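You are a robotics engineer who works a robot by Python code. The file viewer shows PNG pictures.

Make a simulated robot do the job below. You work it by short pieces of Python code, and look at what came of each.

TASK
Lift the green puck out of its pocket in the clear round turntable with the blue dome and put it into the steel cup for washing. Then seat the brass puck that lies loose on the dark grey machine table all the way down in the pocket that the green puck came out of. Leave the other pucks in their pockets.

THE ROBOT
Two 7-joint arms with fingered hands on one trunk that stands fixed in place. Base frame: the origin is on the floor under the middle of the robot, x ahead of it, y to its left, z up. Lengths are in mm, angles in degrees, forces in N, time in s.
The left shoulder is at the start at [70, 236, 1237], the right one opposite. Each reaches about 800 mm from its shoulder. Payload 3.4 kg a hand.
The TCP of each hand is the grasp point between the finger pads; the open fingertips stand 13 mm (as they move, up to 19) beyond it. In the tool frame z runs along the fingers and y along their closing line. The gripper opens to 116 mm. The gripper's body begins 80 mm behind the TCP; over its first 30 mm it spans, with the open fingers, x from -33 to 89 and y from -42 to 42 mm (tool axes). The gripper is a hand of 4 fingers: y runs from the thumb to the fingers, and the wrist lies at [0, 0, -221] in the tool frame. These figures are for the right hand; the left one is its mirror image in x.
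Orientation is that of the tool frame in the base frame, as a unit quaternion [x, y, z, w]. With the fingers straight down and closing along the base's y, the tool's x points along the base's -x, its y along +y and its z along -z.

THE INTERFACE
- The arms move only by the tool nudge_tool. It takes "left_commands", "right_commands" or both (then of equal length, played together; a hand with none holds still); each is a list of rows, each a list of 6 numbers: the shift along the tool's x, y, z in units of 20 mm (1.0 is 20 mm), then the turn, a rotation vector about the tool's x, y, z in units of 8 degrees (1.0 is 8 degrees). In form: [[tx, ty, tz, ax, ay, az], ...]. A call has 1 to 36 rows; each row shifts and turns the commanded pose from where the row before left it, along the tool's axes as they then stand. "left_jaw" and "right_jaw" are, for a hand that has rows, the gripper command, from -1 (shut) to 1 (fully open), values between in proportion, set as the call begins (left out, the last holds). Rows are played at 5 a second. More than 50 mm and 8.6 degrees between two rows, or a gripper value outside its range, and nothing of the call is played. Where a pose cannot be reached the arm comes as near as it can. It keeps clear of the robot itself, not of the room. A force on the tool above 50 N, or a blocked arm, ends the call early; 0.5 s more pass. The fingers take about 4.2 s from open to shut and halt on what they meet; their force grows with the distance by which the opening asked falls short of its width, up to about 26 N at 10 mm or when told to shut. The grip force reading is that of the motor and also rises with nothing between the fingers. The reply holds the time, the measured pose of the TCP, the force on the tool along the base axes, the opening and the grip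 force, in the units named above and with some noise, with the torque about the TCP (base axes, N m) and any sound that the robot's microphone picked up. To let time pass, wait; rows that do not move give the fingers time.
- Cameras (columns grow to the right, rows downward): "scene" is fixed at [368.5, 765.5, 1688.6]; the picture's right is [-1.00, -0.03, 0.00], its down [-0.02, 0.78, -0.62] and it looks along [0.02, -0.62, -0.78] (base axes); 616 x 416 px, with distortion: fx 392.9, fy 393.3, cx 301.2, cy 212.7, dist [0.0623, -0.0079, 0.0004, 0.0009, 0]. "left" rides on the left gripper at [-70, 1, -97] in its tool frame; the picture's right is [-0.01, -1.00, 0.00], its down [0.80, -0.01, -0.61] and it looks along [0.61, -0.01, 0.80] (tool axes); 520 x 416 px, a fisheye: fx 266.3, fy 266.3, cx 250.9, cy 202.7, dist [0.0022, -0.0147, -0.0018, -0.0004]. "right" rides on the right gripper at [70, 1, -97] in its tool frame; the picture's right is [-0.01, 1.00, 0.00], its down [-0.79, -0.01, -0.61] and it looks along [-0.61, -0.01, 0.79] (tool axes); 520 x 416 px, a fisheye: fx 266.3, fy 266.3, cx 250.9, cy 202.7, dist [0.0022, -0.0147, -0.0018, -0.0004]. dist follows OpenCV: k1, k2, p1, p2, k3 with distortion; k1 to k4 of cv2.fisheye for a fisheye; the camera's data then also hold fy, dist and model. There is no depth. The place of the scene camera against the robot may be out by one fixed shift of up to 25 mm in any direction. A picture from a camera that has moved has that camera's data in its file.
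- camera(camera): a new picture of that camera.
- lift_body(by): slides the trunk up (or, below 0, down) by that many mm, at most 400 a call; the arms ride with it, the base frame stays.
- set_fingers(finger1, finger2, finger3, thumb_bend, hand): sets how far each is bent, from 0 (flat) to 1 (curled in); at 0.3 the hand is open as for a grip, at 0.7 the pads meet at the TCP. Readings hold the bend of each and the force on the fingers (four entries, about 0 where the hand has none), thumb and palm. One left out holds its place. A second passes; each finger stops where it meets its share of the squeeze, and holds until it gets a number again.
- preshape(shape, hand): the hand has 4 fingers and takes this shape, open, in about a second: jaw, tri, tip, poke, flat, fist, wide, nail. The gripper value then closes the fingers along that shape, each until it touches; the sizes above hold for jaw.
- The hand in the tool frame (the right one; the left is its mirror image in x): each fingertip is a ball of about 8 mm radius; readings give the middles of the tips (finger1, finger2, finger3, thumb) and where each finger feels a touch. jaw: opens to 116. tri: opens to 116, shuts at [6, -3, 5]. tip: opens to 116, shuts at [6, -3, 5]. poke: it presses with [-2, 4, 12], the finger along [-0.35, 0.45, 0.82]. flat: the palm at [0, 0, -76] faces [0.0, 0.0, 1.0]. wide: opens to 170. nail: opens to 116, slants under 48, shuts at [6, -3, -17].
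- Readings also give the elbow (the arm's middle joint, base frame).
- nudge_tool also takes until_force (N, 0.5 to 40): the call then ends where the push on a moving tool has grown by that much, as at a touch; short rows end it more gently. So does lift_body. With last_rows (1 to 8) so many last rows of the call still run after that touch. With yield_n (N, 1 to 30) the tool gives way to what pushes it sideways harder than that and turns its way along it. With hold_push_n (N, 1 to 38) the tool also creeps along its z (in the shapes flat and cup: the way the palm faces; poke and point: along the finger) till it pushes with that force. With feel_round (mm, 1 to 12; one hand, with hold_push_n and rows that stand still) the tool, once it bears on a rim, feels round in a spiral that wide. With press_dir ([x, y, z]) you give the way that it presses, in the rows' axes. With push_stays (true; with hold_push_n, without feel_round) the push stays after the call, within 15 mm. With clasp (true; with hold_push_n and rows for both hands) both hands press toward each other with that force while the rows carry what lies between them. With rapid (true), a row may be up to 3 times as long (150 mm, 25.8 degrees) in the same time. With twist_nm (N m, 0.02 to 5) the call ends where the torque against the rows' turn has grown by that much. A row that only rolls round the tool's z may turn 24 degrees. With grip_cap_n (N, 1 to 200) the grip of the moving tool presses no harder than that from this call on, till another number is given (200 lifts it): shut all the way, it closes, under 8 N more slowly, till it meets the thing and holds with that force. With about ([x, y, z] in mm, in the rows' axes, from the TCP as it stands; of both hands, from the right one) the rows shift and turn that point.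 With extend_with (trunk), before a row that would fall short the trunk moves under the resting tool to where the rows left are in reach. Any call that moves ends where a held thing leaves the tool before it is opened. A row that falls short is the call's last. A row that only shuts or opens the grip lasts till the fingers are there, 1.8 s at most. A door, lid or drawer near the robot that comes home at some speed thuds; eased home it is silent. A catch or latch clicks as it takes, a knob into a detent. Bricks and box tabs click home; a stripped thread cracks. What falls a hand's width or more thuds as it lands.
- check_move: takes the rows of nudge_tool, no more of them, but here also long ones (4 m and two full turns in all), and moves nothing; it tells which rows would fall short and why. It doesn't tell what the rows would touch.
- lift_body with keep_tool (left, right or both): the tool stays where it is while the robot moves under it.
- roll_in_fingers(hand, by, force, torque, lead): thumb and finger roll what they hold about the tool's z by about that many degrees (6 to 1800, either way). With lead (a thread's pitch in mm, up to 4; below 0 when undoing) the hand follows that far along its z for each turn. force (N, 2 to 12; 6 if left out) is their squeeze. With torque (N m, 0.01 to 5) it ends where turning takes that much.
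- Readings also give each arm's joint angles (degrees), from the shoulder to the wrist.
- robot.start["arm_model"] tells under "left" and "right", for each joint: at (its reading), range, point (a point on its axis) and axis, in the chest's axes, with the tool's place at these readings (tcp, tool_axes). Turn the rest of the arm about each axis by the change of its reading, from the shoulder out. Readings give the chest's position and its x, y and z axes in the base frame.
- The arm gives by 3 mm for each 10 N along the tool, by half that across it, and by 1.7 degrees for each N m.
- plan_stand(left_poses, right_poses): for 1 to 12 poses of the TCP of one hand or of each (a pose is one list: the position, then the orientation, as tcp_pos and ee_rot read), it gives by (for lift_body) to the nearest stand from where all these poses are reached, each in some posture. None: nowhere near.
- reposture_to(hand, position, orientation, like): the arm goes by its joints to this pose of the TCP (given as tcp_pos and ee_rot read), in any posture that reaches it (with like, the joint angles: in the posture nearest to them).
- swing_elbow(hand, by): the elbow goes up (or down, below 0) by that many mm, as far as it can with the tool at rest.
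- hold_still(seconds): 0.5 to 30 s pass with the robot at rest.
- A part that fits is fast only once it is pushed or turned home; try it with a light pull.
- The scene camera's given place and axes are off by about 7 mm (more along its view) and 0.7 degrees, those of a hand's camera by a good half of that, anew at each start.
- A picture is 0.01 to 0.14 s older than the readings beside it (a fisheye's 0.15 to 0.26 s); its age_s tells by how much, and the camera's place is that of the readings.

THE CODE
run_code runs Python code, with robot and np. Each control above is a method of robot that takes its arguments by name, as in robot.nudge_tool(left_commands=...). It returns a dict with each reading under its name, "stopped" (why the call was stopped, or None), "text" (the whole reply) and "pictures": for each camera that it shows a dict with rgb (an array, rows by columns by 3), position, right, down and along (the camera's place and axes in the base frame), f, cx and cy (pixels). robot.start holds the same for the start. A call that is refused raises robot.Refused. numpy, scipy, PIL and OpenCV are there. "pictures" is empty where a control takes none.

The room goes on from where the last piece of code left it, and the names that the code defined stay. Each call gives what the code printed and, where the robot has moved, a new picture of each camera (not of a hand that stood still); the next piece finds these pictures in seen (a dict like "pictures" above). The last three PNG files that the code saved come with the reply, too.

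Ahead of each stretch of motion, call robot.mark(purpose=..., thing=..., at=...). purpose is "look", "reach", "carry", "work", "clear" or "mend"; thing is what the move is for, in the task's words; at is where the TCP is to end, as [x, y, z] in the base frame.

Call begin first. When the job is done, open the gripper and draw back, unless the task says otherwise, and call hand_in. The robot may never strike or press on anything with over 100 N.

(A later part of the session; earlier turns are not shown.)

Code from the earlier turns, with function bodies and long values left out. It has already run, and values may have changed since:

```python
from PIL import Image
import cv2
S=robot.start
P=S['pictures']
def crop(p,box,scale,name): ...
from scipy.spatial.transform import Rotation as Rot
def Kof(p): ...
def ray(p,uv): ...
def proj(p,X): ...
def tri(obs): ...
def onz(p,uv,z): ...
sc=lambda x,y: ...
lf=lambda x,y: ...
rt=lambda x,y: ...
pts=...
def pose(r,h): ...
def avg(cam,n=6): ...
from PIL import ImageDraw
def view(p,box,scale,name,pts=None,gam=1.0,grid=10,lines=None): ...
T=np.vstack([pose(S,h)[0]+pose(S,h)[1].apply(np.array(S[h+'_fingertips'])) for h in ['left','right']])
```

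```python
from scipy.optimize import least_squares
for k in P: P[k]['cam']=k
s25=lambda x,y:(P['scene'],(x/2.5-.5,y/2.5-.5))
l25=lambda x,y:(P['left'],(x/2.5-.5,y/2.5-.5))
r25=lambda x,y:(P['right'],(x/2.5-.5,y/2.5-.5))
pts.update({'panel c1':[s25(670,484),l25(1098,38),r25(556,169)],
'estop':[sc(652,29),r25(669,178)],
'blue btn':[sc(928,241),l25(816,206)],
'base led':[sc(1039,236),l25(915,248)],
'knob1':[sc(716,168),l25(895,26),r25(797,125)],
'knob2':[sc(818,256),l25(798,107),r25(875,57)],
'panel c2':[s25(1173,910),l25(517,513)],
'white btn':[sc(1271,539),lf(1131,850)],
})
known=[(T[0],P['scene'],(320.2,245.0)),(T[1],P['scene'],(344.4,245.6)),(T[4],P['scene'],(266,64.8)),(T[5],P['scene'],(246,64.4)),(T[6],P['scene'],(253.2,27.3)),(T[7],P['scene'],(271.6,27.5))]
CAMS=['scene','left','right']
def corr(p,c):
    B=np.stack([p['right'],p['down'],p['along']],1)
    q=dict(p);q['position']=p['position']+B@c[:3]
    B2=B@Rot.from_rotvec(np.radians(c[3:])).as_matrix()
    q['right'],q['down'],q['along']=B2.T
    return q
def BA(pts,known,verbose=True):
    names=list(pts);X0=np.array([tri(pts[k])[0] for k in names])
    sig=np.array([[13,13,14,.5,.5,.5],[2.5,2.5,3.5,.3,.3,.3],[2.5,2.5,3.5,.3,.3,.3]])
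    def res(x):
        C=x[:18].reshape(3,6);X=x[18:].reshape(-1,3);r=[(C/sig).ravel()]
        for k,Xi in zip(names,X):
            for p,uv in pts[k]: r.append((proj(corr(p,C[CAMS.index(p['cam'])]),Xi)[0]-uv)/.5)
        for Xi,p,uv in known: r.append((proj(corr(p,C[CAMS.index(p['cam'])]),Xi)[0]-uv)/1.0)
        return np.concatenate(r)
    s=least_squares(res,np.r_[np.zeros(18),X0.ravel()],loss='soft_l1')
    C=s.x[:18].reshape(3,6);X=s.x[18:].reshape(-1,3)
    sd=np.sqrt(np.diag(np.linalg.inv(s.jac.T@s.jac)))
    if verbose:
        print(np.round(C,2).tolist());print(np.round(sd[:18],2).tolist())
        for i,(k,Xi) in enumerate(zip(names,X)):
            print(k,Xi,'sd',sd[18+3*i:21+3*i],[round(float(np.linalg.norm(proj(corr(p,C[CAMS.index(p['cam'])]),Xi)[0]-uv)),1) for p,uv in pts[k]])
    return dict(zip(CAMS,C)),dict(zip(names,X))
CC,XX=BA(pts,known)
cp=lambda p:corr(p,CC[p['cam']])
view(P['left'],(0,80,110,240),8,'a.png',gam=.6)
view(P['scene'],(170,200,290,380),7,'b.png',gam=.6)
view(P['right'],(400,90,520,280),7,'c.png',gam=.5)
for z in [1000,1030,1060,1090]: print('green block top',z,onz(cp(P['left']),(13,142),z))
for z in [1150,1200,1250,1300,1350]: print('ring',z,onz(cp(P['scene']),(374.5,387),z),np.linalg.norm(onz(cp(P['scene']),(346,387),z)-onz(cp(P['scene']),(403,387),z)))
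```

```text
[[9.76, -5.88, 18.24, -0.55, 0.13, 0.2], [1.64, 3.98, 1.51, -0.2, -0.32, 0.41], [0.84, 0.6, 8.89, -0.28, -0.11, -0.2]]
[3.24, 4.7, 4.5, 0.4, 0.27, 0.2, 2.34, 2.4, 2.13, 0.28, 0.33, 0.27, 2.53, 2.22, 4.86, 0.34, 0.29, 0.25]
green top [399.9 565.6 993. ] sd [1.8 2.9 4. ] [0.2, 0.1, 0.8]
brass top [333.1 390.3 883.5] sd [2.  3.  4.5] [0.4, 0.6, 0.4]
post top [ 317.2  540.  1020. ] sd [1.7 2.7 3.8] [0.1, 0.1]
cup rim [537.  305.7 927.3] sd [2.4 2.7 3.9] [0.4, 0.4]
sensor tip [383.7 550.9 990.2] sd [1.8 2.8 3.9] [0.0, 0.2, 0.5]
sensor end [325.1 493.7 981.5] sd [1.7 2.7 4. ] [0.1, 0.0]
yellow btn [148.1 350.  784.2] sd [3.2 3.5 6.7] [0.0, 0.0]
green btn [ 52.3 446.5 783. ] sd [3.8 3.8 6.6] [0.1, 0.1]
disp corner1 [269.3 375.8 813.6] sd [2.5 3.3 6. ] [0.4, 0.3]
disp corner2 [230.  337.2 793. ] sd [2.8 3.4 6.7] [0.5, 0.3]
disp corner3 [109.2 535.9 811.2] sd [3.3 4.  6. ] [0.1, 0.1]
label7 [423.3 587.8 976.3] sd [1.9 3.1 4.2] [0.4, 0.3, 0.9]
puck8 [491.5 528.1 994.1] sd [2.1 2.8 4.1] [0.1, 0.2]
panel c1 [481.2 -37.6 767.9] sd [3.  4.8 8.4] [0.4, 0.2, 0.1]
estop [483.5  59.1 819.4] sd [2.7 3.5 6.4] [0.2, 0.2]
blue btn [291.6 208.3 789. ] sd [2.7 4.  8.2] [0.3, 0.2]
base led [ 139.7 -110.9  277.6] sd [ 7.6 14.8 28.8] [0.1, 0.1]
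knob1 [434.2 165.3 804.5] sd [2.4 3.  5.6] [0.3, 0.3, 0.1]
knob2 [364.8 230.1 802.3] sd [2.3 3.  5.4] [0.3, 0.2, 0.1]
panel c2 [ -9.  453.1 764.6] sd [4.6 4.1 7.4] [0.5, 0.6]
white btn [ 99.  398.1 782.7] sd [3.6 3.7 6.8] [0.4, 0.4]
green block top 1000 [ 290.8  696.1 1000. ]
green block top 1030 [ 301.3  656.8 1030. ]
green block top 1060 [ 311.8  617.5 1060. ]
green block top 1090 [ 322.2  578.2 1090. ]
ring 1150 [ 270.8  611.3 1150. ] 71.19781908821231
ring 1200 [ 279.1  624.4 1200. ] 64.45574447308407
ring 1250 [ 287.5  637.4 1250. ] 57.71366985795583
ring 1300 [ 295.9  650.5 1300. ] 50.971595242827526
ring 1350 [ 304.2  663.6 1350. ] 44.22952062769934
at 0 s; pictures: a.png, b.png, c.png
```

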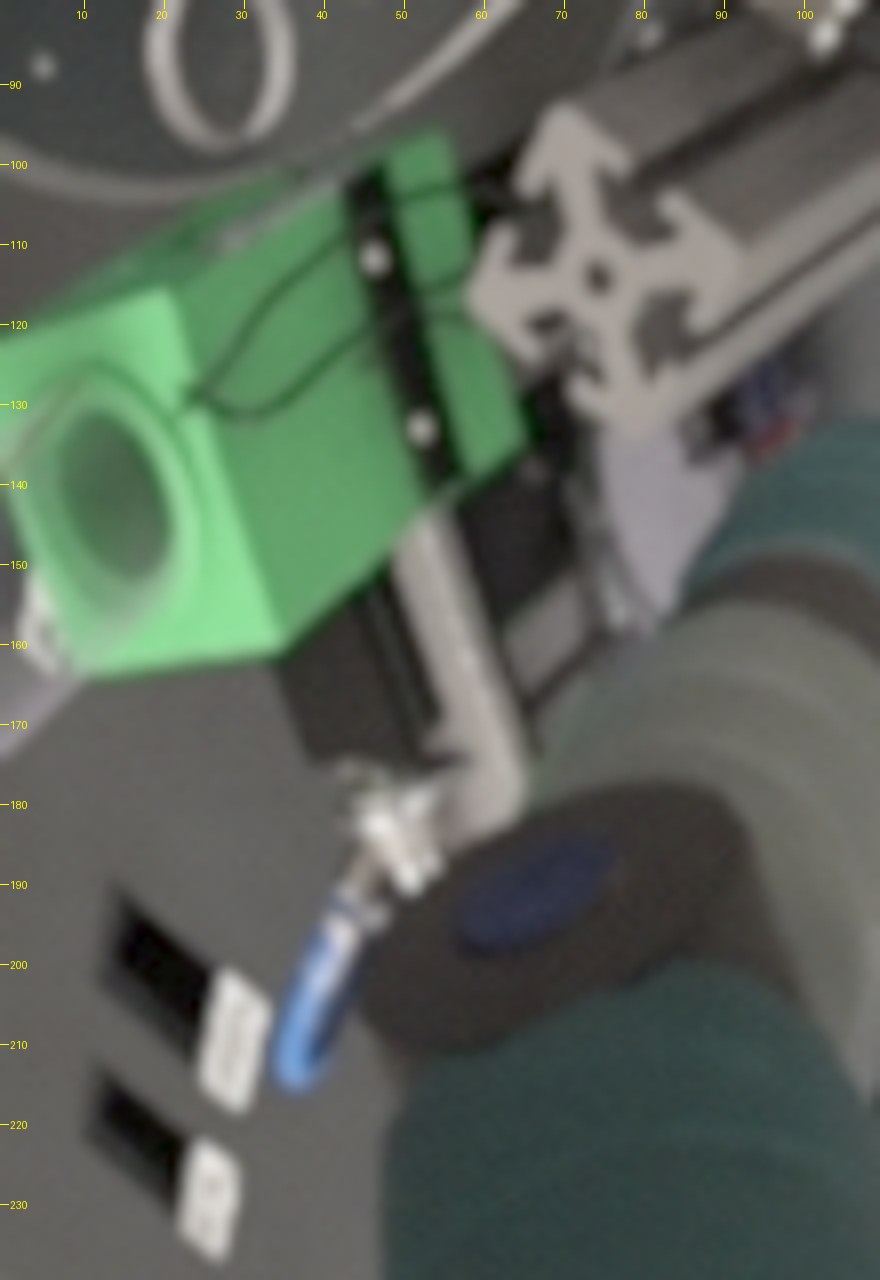

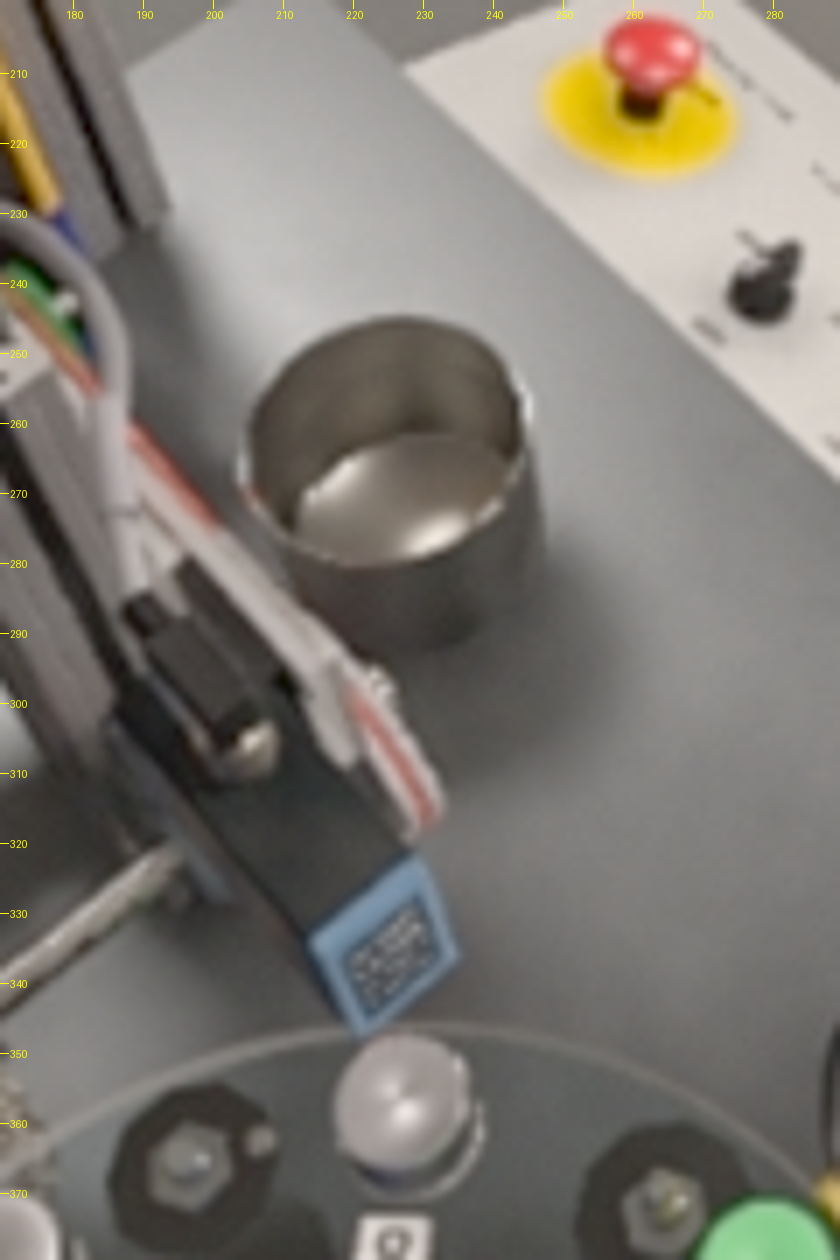

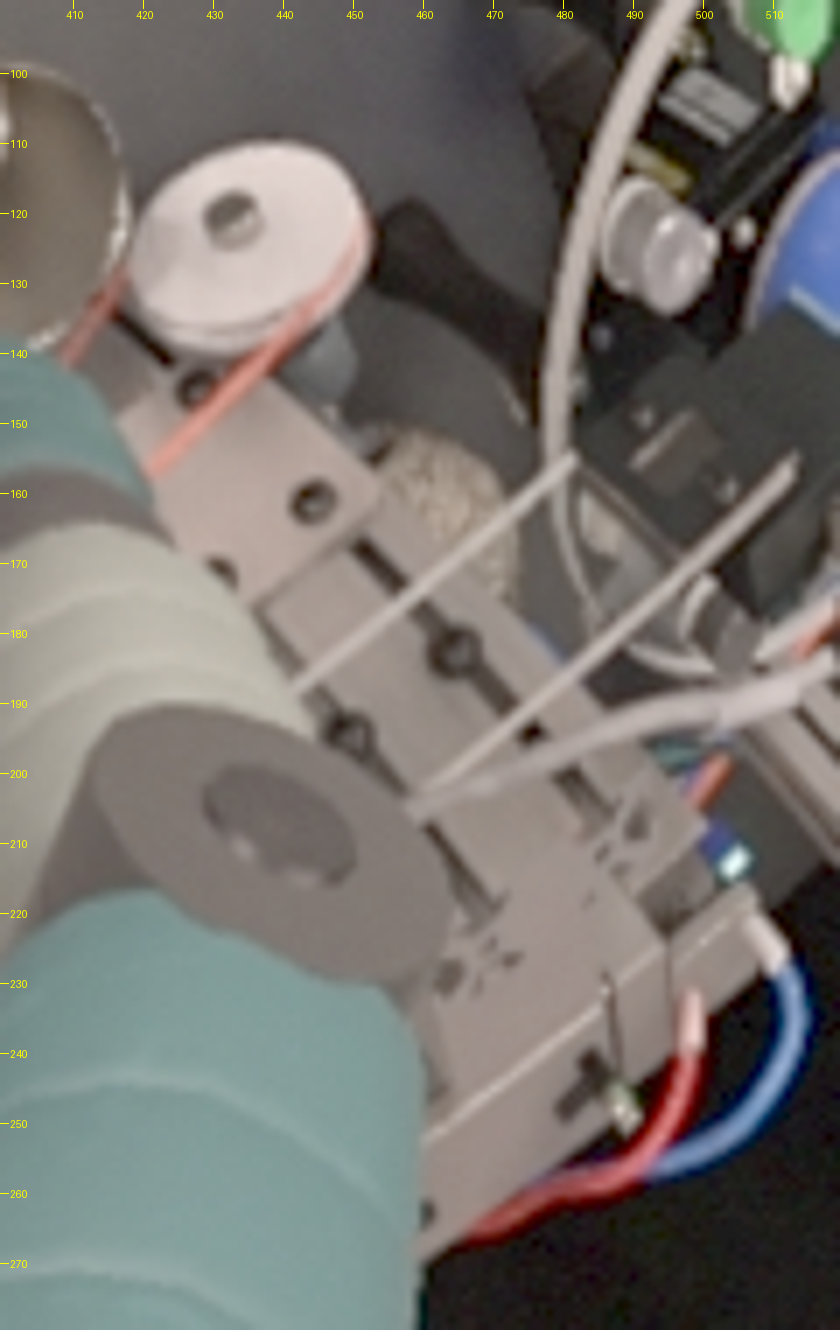

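```python
Sc,Lc,Rc=cp(P['scene']),cp(P['left']),cp(P['right'])
def circ(c,r,n=48): 
    t=np.linspace(0,2*np.pi,n+1);return np.array(c,float)+r*np.stack([np.cos(t),np.sin(t),0*t],1)
for nm,a,b in [('reader blue corner',(228.5,321.5),(512,131)),('reader blue corner alt',(235,336),(512,131)),('pulley hub',(223,297),(432.5,121)),('reader back',(186,300),(482,150)),('cable clip',(187,272),(503,190)),('post top corner',(177,252),(500,208)),('led',(133.5,313.5),(504,212.5))]:
    print(nm,*tri([(Sc,a),(Rc,b)]))
g=XX['green top'];b=XX['brass top'];c=XX['cup rim']
Ls=[circ(g,15),circ(g-[0,0,17],16.5),circ(b,15),circ(b-[0,0,25],15),circ(c,42),circ(c-[0,0,68],42)]
view(Sc,(195,235,335,405),7,'a.png',gam=.6,lines=Ls)
view(Lc,(30,10,250,100),6,'b.png',gam=.6,lines=Ls)
view(Rc,(360,10,520,150),8,'c.png',gam=.6,lines=Ls)
```

```text
reader blue corner [ 477.7  495.7 1062.8] [5.7 5.7]
reader blue corner alt [ 473.7  513.5 1049.6] [1.4 1.4]
pulley hub [528.3 389.3 931.9] [0.3 0.3]
reader back [ 549.2  451.6 1040.1] [17.4 17.4]
cable clip [ 552.8  439.3 1125.8] [4.7 4.7]
post top corner [ 569.   416.4 1149.8] [6.1 6.1]
led [ 616.3  506.3 1115.5] [0.1 0.1]
at 0 s; pictures: a.png, b.png, c.png
```

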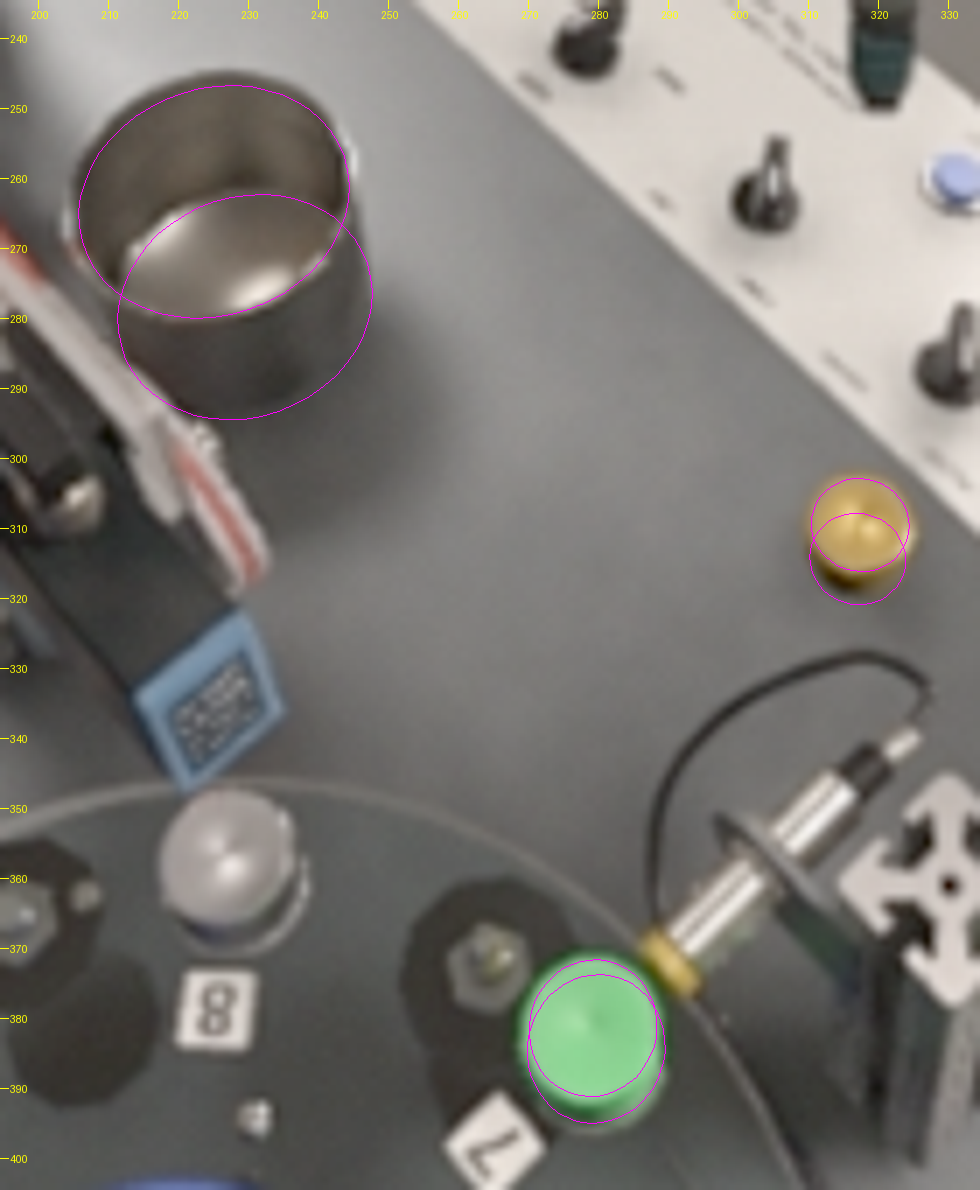

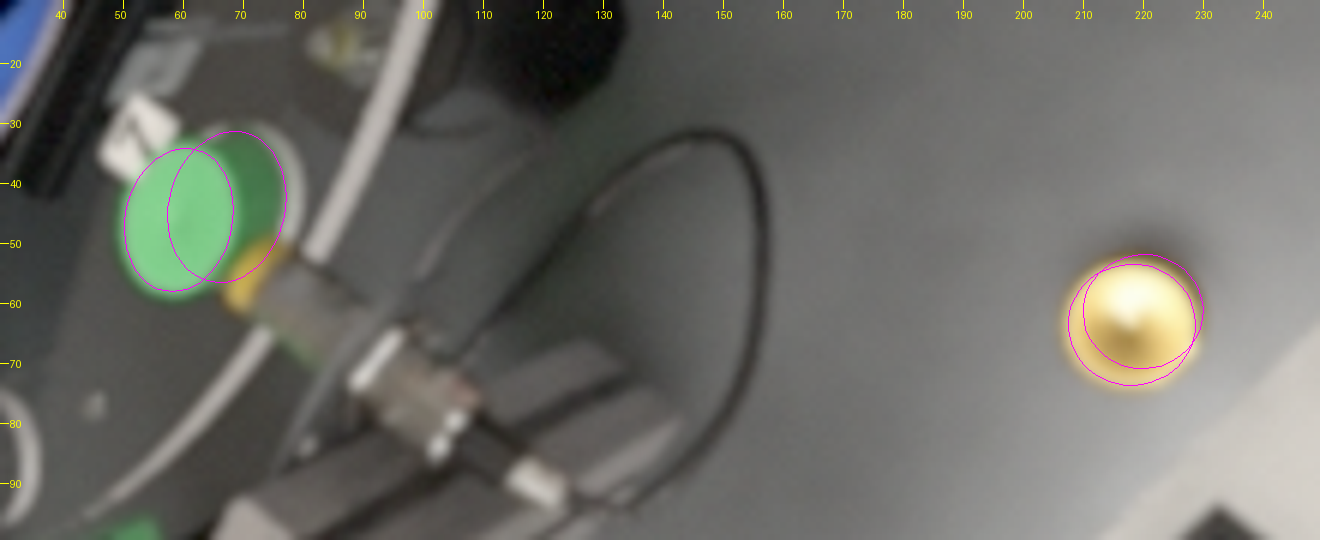

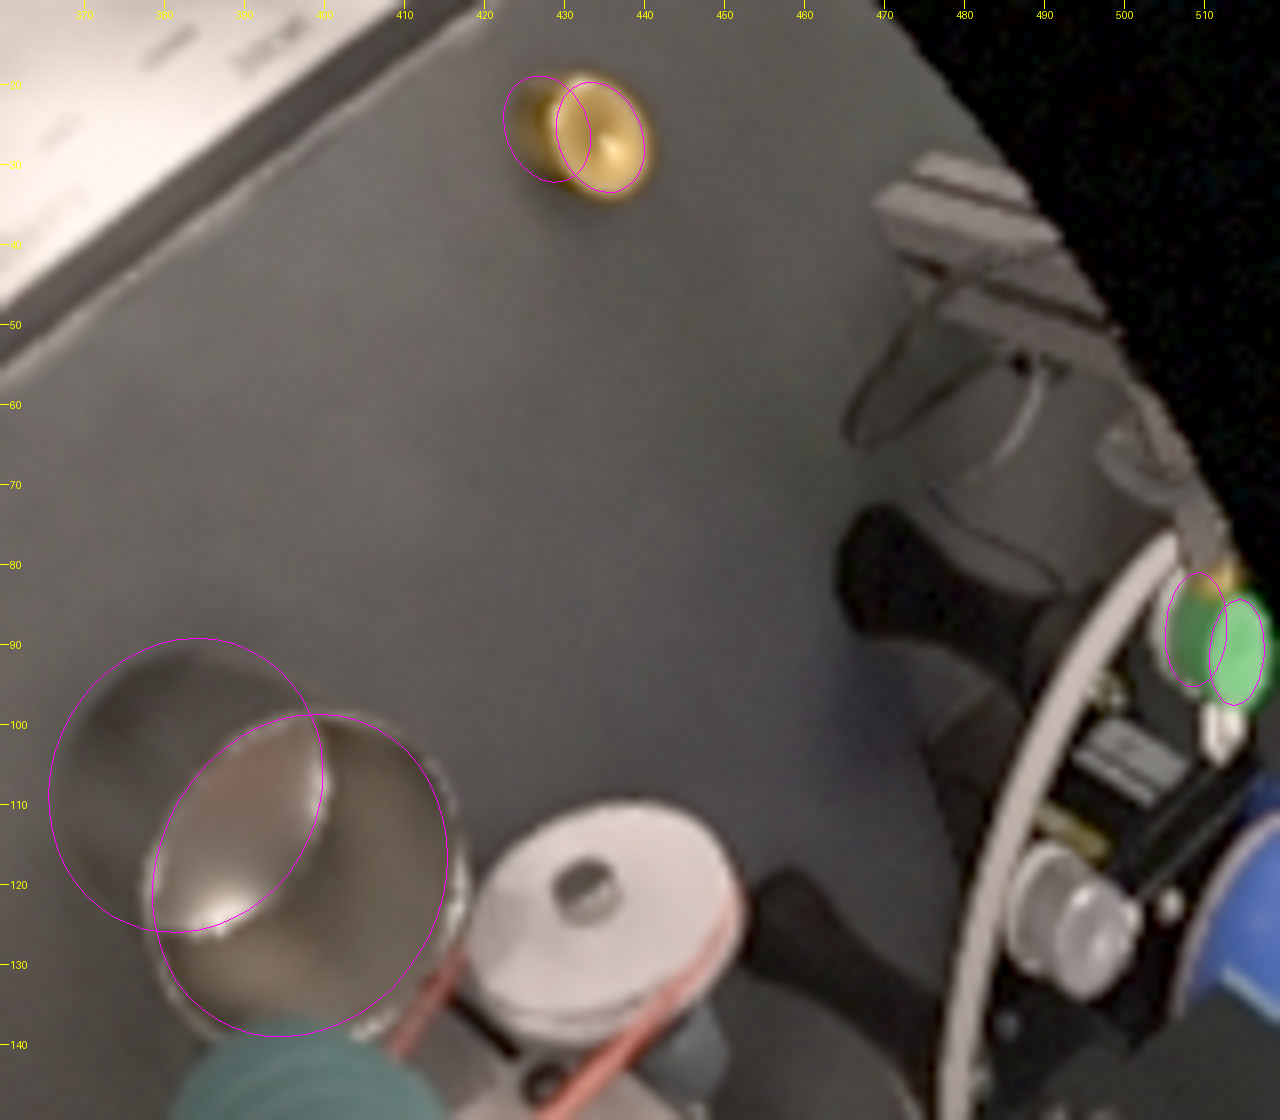

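```python
R0=Rot.from_quat([0,1,0,0])
def ori(yaw): return Rot.from_euler('z',yaw,degrees=True)*R0
last=S
def rows_to(wps,start=None,step=30.,astep=7.,smooth=True):
    """wps: list of (pos,Rot). Rounded polyline, eased at both ends."""
    p0,r0=start if start else pose(last,'left')
    Ps=[p0]+[np.array(w[0],float) for w in wps];Rs=[r0]+[w[1] for w in wps]
    from scipy.spatial.transform import Slerp
    L=[max(np.linalg.norm(Ps[i+1]-Ps[i])/step,np.degrees((Rs[i].inv()*Rs[i+1]).magnitude())/astep,1e-3) for i in range(len(wps))]
    s=np.r_[0,np.cumsum(L)];tot=s[-1]
    n=int(np.ceil(tot+(1.5 if smooth else 0)))
    v=np.minimum(1,np.minimum(np.arange(n)+.7,n-np.arange(n)-.3)/2.2) if smooth else np.ones(n)
    u=np.r_[0,np.cumsum(v)/v.sum()*tot];u[-1]=tot;u=np.clip(u,0,tot)
    Q=np.stack([np.interp(u,s,np.array(Ps)[:,k]) for k in range(3)],1)
    if len(wps)>1: Q[1:-1]=.25*Q[:-2]+.5*Q[1:-1]+.25*Q[2:]
    RR=Slerp(s,Rot.concatenate(Rs))(u)
    rows=[]
    for i in range(n):
        rows.append(np.r_[RR[i].inv().apply(Q[i+1]-Q[i])/20,np.degrees((RR[i].inv()*RR[i+1]).as_rotvec())/8].tolist())
    return rows
def show(r):
    global last
    last=r
    p,R=pose(r,'left')
    print('t',r['clock'],'stopped',r['stopped'],'pos',p,'rpy',(R*R0.inv()).as_euler('xyz',degrees=True))
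    for k in r:
        if k.startswith('left_') and k not in('left_tcp_pos','left_ee_rot'): print('  ',k,r[k])
        elif not k.startswith(('left_','right_')) and k not in ('text','pictures','clock','stopped','chest axes','arm_model'): print('  ',k,r[k])
for uv in [(20.5,116),(35,161),(10,164)]: print(onz(Lc,uv,1030))
rows=rows_to([([378,535,1085],ori(45)),([386.5,552,990],ori(45)),([386,552,1060],ori(45)),([400,420,1060],ori(20)),([520,300,980],ori(0)),([520,300,885],ori(0)),([520,300,980],ori(0)),([320,380,950],ori(45)),([320,380,880],ori(45))],step=60,astep=15)
print(len(rows));print(robot.check_move(left_commands=rows)['text'])
```

```text
[ 333.1  623.2 1030. ]
[ 268.7  623.5 1030. ]
[ 269.6  684.1 1030. ]
22
every row is in reach
left fingertips at the last pose, as now bent (base frame): [[285.0, 439.0, 876.0], [258.0, 412.0, 876.0], [351.0, 319.0, 876.0], [378.0, 346.0, 876.0]]
at 0 s; pictures: scene
```

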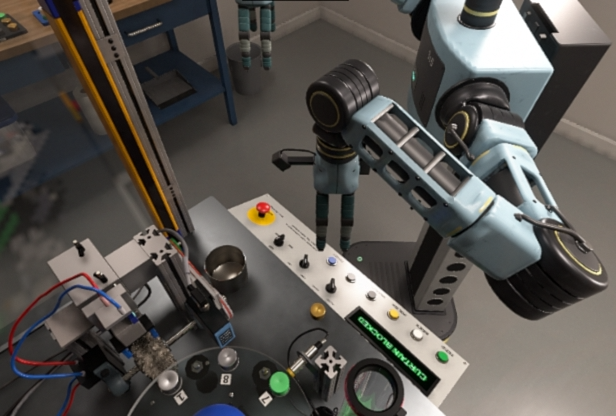

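```python
jaw=lambda w:2*w/116-1
robot.mark(purpose='reach',thing='green puck',at=[380,540,1085])
r=robot.preshape(shape='tip',hand='left');show(r)
r=robot.nudge_tool(left_commands=rows_to([([380,540,1085],ori(45))],step=26),left_jaw=jaw(56));show(r)
print(r['text'])
```

```text
t 0.9 stopped None pos [ 319.8  344.8 1169.6] rpy [0. 0. 0.]
   left_force [-0.5, -0.5, 0.1]
   left_wrist_torque [-0.02, -0.02, -0.01]
   left_width 116.0
   left_gripper_force 0.0
   left_shape tip
   left_bend [0.3, 0.3, 0.3, 0.3]
   left_finger forces [0.1, 0.0, 0.1, 0.1, 0.0, 0.0]
   left_fingertips [[-18.4, 66.1, 5.1], [19.2, 66.0, 4.8], [19.4, -65.6, 5.0], [-19.3, -66.1, 5.1]]
   left_joint angles [17.1, 95.5, 13.1, 126.9, -66.4, 110.2, -49.0]
   left_elbow [86.0, 509.1, 1277.7]
   trunk travel left (down, up) [-744.0, 196.0]
   chest position [2.4, 2.1, 1236.3]
t 4.7 stopped None pos [ 379.3  539.5 1085.8] rpy [ 0.1 -0.  45. ]
   left_force [0.5, -0.5, -0.6]
   left_wrist_torque [0.02, 0.01, -0.02]
   left_width 55.9
   left_gripper_force 0.0
   left_shape tip
   left_bend [0.51, 0.51, 0.51, 0.51]
   left_finger forces [0.0, 0.3, 0.0, 0.0, 0.0, 0.1]
   left_fingertips [[-19.2, 35.4, 5.4], [18.6, 36.5, 5.7], [18.7, -36.4, 4.4], [-18.7, -35.4, 5.8]]
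   left_joint angles [-37.3, 85.5, 53.0, 93.9, -92.8, 105.9, -44.8]
   left_elbow [83.8, 511.3, 1228.5]
   left joints allow a turn about the tool's z of [120.0, -210.0]
   trunk travel left (down, up) [-744.0, 196.0]
   chest position [2.5, 2.6, 1236.2]
clock: 4.7
left_tcp_pos: [379.3, 539.5, 1085.8]
left_ee_rot: [-0.383, 0.924, 0.001, 0.0]
left_force: [0.5, -0.5, -0.6]
left_wrist_torque: [0.02, 0.01, -0.02]
left_width: 55.9
left_gripper_force: 0.0
left_shape: tip
left_bend: [0.51, 0.51, 0.51, 0.51]
left_finger forces: [0.0, 0.3, 0.0, 0.0, 0.0, 0.1]
left_fingertips: [[-19.2, 35.4, 5.4], [18.6, 36.5, 5.7], [18.7, -36.4, 4.4], [-18.7, -35.4, 5.8]]
left_joint angles: [-37.3, 85.5, 53.0, 93.9, -92.8, 105.9, -44.8]
left_elbow: [83.8, 511.3, 1228.5]
right_tcp_pos: [457.1, 28.5, 1278.6]
right_ee_rot: [0.0, 1.0, -0.001, 0.0]
right_force: [-0.2, 0.2, 0.6]
right_wrist_torque: [0.0, 0.02, -0.02]
right_width: 116.1
right_gripper_force: 0.1
right_shape: jaw
right_bend: [0.3, 0.3, 0.3, 0.3]
right_finger forces: [0.0, 0.0, 0.0, 0.0, 0.1, 0.1]
right_fingertips: [[18.7, 66.2, 5.1], [-17.7, 66.2, 4.5], [-18.3, -65.2, 5.0], [19.2, -66.3, 4.8]]
right_joint angles: [116.6, -0.1, -75.9, 57.5, 106.5, -115.0, -25.5]
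right_elbow: [308.8, -210.7, 1366.8]
left joints allow a turn about the tool's z of: [120.0, -210.0]
trunk travel left (down, up): [-744.0, 196.0]
chest position: [2.5, 2.6, 1236.2]
chest axes: [[1.0, 0.0, -0.0023], [0.0, 1.0, -0.002], [0.0023, 0.002, 1.0]]
at 5 s; pictures: scene, left
```

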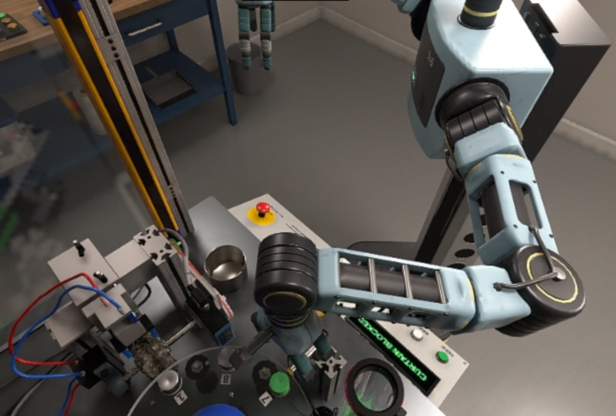

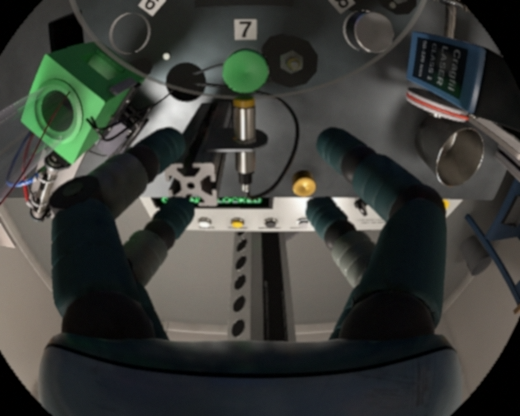

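```python
def pic(cam,n=5):
    q=avg(cam,n);q['cam']=cam;return q
L1=pic('left');S1=pic('scene');r1=last
p,R=pose(last,'left');T1=p+R.apply(np.array(last['left_fingertips']))
Ls=[circ(g,16),circ(b,16),circ(c,44)]
view(cp(L1),(150,0,370,230),6,'a.png',gam=.6,lines=Ls,pts=np.vstack([T1]+[XX[k] for k in ['post top','sensor tip','sensor end','label7','puck8','yellow btn','white btn']]))
view(cp(L1),(330,0,520,230),6,'b.png',gam=.6,lines=Ls)
view(cp(L1),(0,0,220,230),6,'c.png',gam=.6)
```

```text
at 5 s; pictures: a.png, b.png, c.png
```

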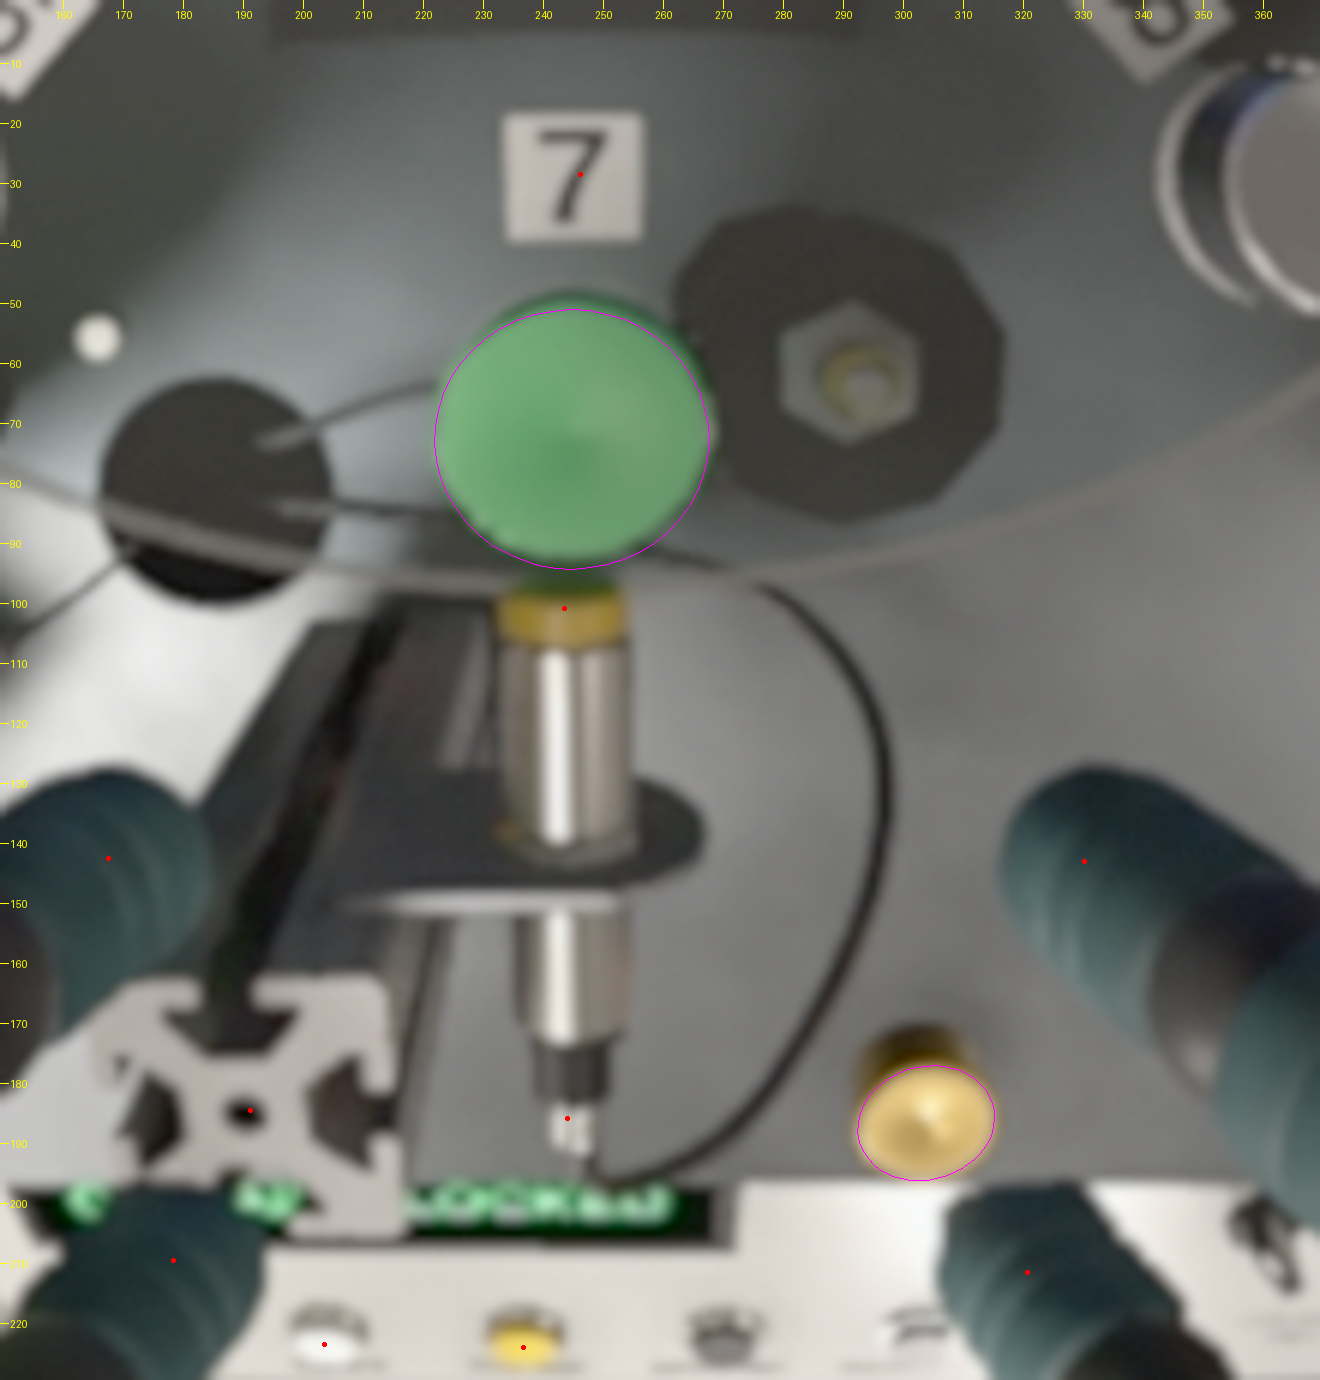

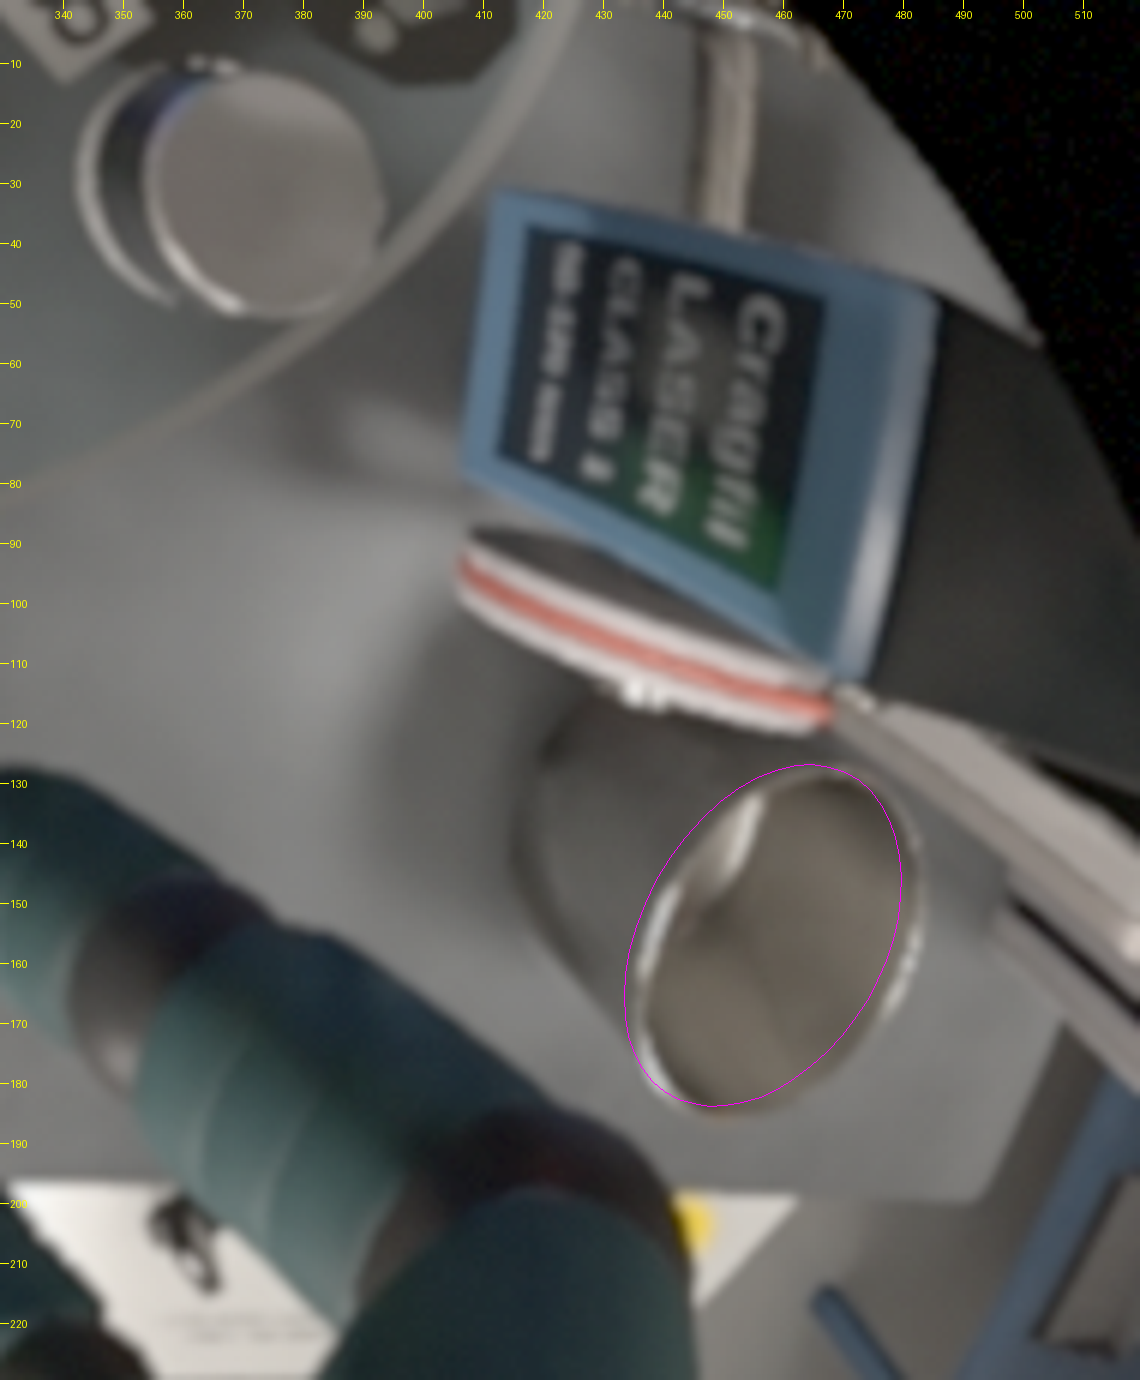

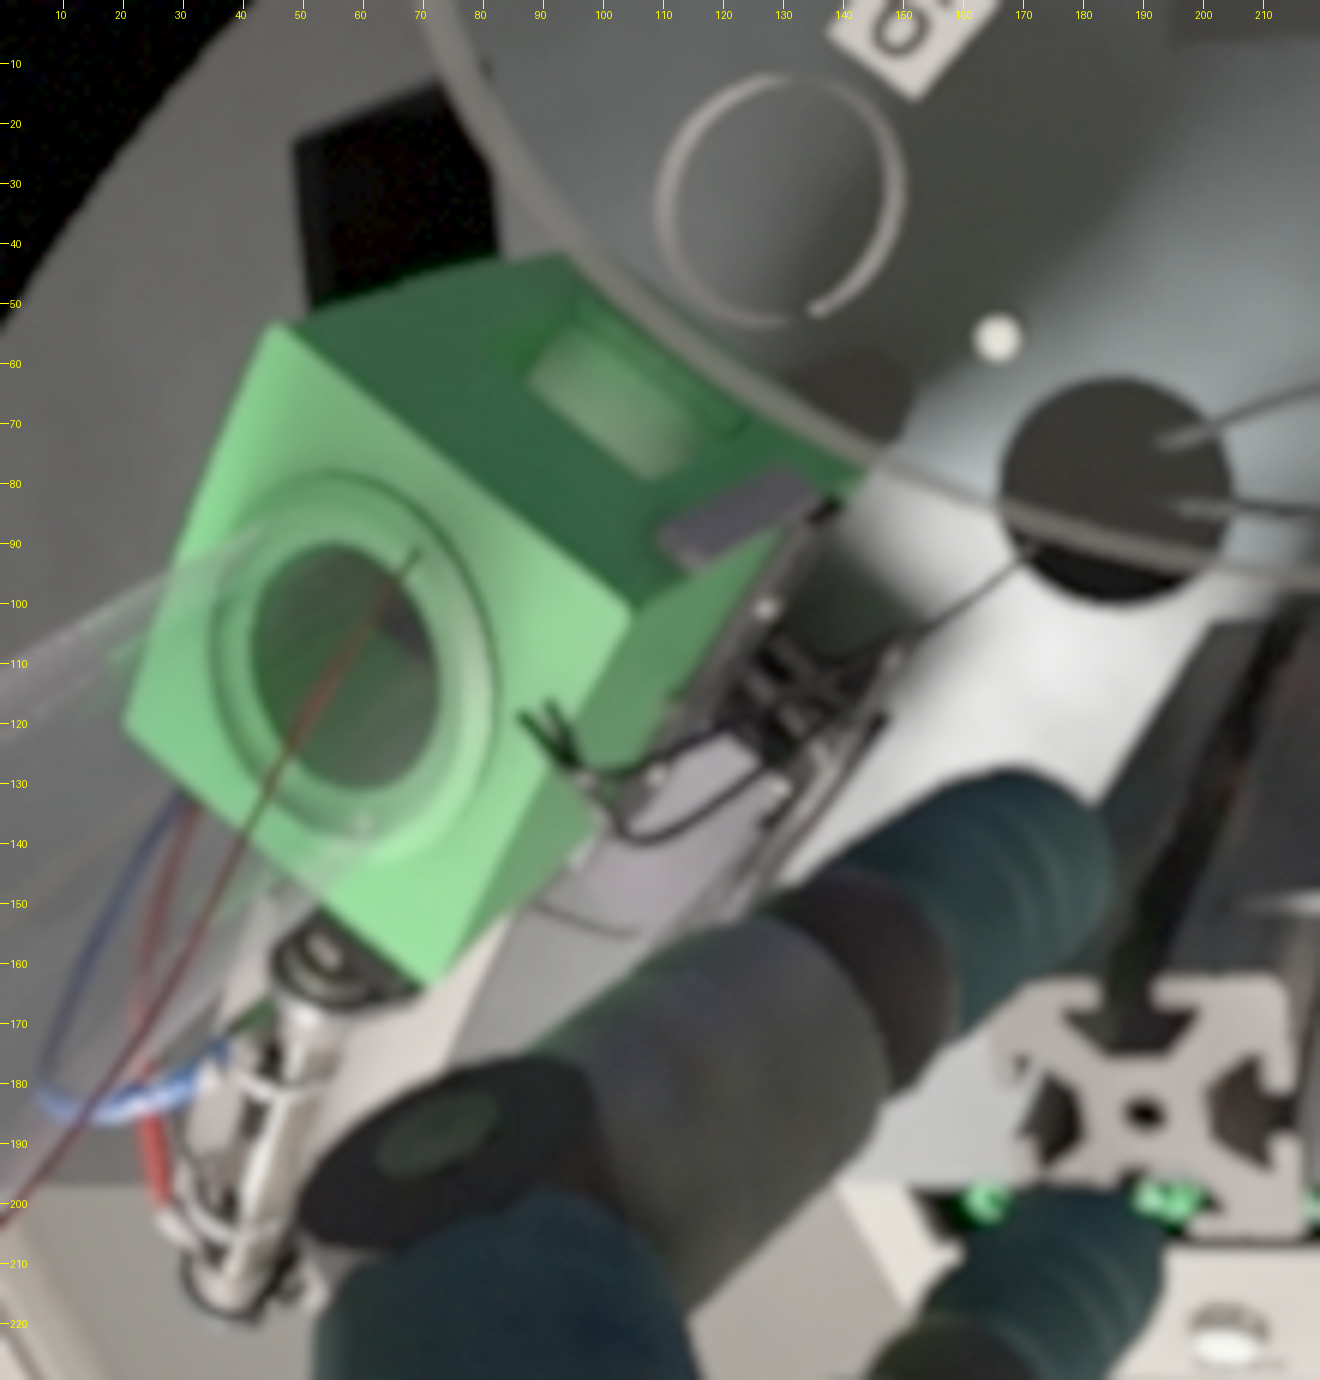

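```python
add={'green top':(245.3,71.6),'brass top':(303.8,186.5),'post top':(190,185),'cup rim':(459,156.5),'label7':(245,29),'puck8':(373.8,32),'yellow btn':(236.6,223.8),'white btn':(203.6,223.8)}
for k,uv in add.items(): pts[k].append((L1,uv))
L0=P['left']
pts['blk c1']=[(L0,(20.5,116)),(L1,(105,101.5))]
pts['blk c2']=[(L0,(35,161)),(L1,(71.5,164.5))]
pts['blk hole']=[(L0,(14,141)),(L1,(57,110.5))]
pts['pocket6']=[(L0,(27,86)),(L1,(129.3,32.8))]
pts['laser c1']=[(P['scene'],(235,336)),(L1,(406,78))]
pts['laser c2']=[(P['scene'],(221,347.5)),(L1,(411.5,31))]
pts['laser c3']=[(P['scene'],(228.5,321.5)),(L1,(473,113))]
pts['laser c4']=[(P['scene'],(213.5,334)),(L1,(486,50))]
pts['hub']=[(P['scene'],(223,297)),(P['right'],(432.5,121)),(L1,(436,115.5))]
p,R=pose(r1,'left')
known+= [(p+R.apply([-19,36,5]),L1,(167.7,144.3)),(p+R.apply([-19,-36,5]),L1,(333.3,144.3))]
CC,XX=BA(pts,known)
g=XX['green top'];b=XX['brass top'];c=XX['cup rim']
R45=ori(45)
rel=lambda X:R45.inv().apply(X-g)
print('relative to green top, tool axes')
for nm,uv,z in [('sensor face L',(232,100),987),('sensor face R',(254,100),987),('bracket R',(267,138),987),('bracket top',(243,149.5),1003),('post c',(214,162),1020),('post c2',(166,162),1020)]:
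    print(nm,rel(onz(cp(L1),uv,z)))
for k in ['laser c1','laser c2','laser c3','laser c4','blk c1','blk hole','pocket6','label7']: print(k,rel(XX[k]))
```

```text
[[10.64, -5.84, 16.71, -0.59, 0.06, 0.16], [1.14, 3.62, 1.53, -0.22, -0.3, 0.29], [1.38, 0.6, 9.36, -0.31, -0.04, -0.25]]
[2.49, 2.35, 1.25, 0.17, 0.2, 0.1, 0.48, 0.51, 0.87, 0.19, 0.14, 0.12, 2.39, 2.21, 3.79, 0.33, 0.25, 0.19]
green top [400.3 566.7 992.5] sd [0.5 0.6 1.4] [0.1, 0.4, 1.0, 0.4]
brass top [333.1 391.2 882.9] sd [0.9 1.  1.8] [0.5, 0.6, 0.3, 0.1]
post top [ 316.5  541.  1020.1] sd [0.6 0.6 1.3] [0.3, 0.5, 0.4]
cup rim [537.9 306.8 927.4] sd [1.3 1.3 1.5] [0.2, 0.8, 0.3]
sensor tip [383.4 551.9 989.8] sd [0.7 0.8 1.4] [0.0, 0.2, 0.5]
sensor end [324.9 494.5 981.1] sd [0.7 0.8 1.6] [0.0, 0.0]
yellow btn [147.8 350.6 783.4] sd [1.4 1.4 3.1] [0.0, 0.0, 0.0]
green btn [ 51.6 447.  782.2] sd [1.8 1.3 3.6] [0.0, 0.0]
disp corner1 [269.2 376.6 813. ] sd [1.4 1.1 3.5] [0.4, 0.3]
disp corner2 [229.9 337.9 792.3] sd [1.7 1.3 4.2] [0.5, 0.3]
disp corner3 [108.5 536.7 810.5] sd [1.4 1.1 3.1] [0.1, 0.1]
label7 [422.4 588.9 976. ] sd [0.5 0.6 1.6] [0.2, 0.6, 1.1, 0.4]
puck8 [491.4 529.4 993.7] sd [0.8 0.8 1.9] [0.2, 0.1, 0.1]
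panel c1 [481.9 -36.7 767.1] sd [2.3 3.6 5. ] [0.3, 0.2, 0.1]
estop [484.   60.  819.2] sd [2.1 2.4 4. ] [0.2, 0.2]
blue btn [291.9 209.1 788.6] sd [1.7 2.5 6.1] [0.3, 0.2]
base led [ 140.6 -109.4  277.8] sd [ 5.1 12.2 23.1] [0.1, 0.1]
knob1 [434.6 166.2 804.1] sd [1.7 1.6 3.3] [0.3, 0.3, 0.1]
knob2 [365.1 231.  801.9] sd [1.4 1.3 3.2] [0.3, 0.2, 0.1]
panel c2 [ -9.8 453.6 763.8] sd [2.4 1.5 4.6] [0.5, 0.6]
white btn [ 99.1 398.4 783.3] sd [1.6 1.3 3.3] [0.6, 0.2, 0.2]
blk c1 [ 332.1  626.9 1027.4] sd [0.8 0.6 1.6] [0.0, 0.0]
blk c2 [ 267.   627.3 1027.1] sd [1.  0.6 1.5] [0.1, 0.0]
blk hole [ 300.7  658.5 1027.1] sd [1.1 0.8 1.7] [0.2, 0.1]
pocket6 [362.2 658.2 972.9] sd [0.7 1.  2.3] [0.0, 0.0]
laser c1 [ 471.6  517.  1054.7] sd [1.7 2.7 5.2] [0.3, 0.1]
laser c2 [ 491.5  534.9 1051.6] sd [1.7 1.5 3.8] [0.4, 0.1]
laser c3 [ 475.2  513.4 1104.4] sd [1.  1.6 2. ] [0.1, 0.0]
laser c4 [ 494.3  532.6 1104.9] sd [1.3 1.2 1.9] [0.3, 0.1]
hub [527.4 389.9 931.9] sd [1.2 1.2 1.6] [0.7, 0.2, 0.5]
relative to green top, tool axes
sensor face L [22.7 10.   5.5]
sensor face R [22.8 -6.5  5.5]
bracket R [ 54.3 -17.    5.5]
bracket top [ 56.9   1.6 -10.5]
post c [ 58.2  21.5 -27.5]
post c2 [ 57.4  56.9 -27.5]
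laser c1 [-15.4 -85.5 -62.2]
laser c2 [-42.1 -87.  -59.1]
laser c3 [ -15.3  -90.6 -111.9]
laser c4 [ -42.4  -90.6 -112.4]
blk c1 [  5.6  90.8 -34.9]
blk hole [  5.5 135.3 -34.5]
pocket6 [-37.8  91.6  19.6]
label7 [-31.3   0.1  16.5]
at 5 s; pictures: none, as the robot has not moved
```

```python
G=g+R45.apply([19,0.3,0]);G[2]=992.3
robot.mark(purpose='reach',thing='green puck',at=G.round(1).tolist())
last=robot.nudge_tool(left_commands=rows_to([(G+[0,0,45],R45),(G+[0,0,22],R45)],step=20),left_jaw=jaw(46))
print(last['left_tcp_pos'],last['stopped'])
r=robot.nudge_tool(left_commands=rows_to([(G,R45)],step=5,smooth=False),until_force=4);show(r)
L2=pic('left');r2=last
view(cp(L2),(150,70,350,270),6,'a.png',gam=.6,lines=[circ(g,16)])
```

```text
[385.4, 553.3, 1015.8] None
t 7.9 stopped None pos [386.2 554.  990. ] rpy [-0.1  0.1 45. ]
   left_force [0.5, -0.3, 0.0]
   left_wrist_torque [-0.01, 0.0, 0.02]
   left_width 44.2
   left_gripper_force 0.1
   left_shape tip
   left_bend [0.54, 0.54, 0.54, 0.55]
   left_finger forces [0.1, 0.1, 0.1, 0.0, 0.0, 0.1]
   left_fingertips [[-19.0, 30.6, 4.5], [18.6, 31.2, 5.3], [19.5, -31.2, 4.9], [-19.8, -31.4, 4.7]]
   left_joint angles [-42.4, 84.8, 42.1, 91.1, -93.9, 89.6, -47.4]
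   left_elbow [80.5, 511.1, 1217.3]
   left joints allow a turn about the tool's z of [120.0, -220.0]
   trunk travel left (down, up) [-744.0, 196.0]
   chest position [2.5, 3.1, 1237.3]
at 8 s; pictures: scene, left, a.png
```

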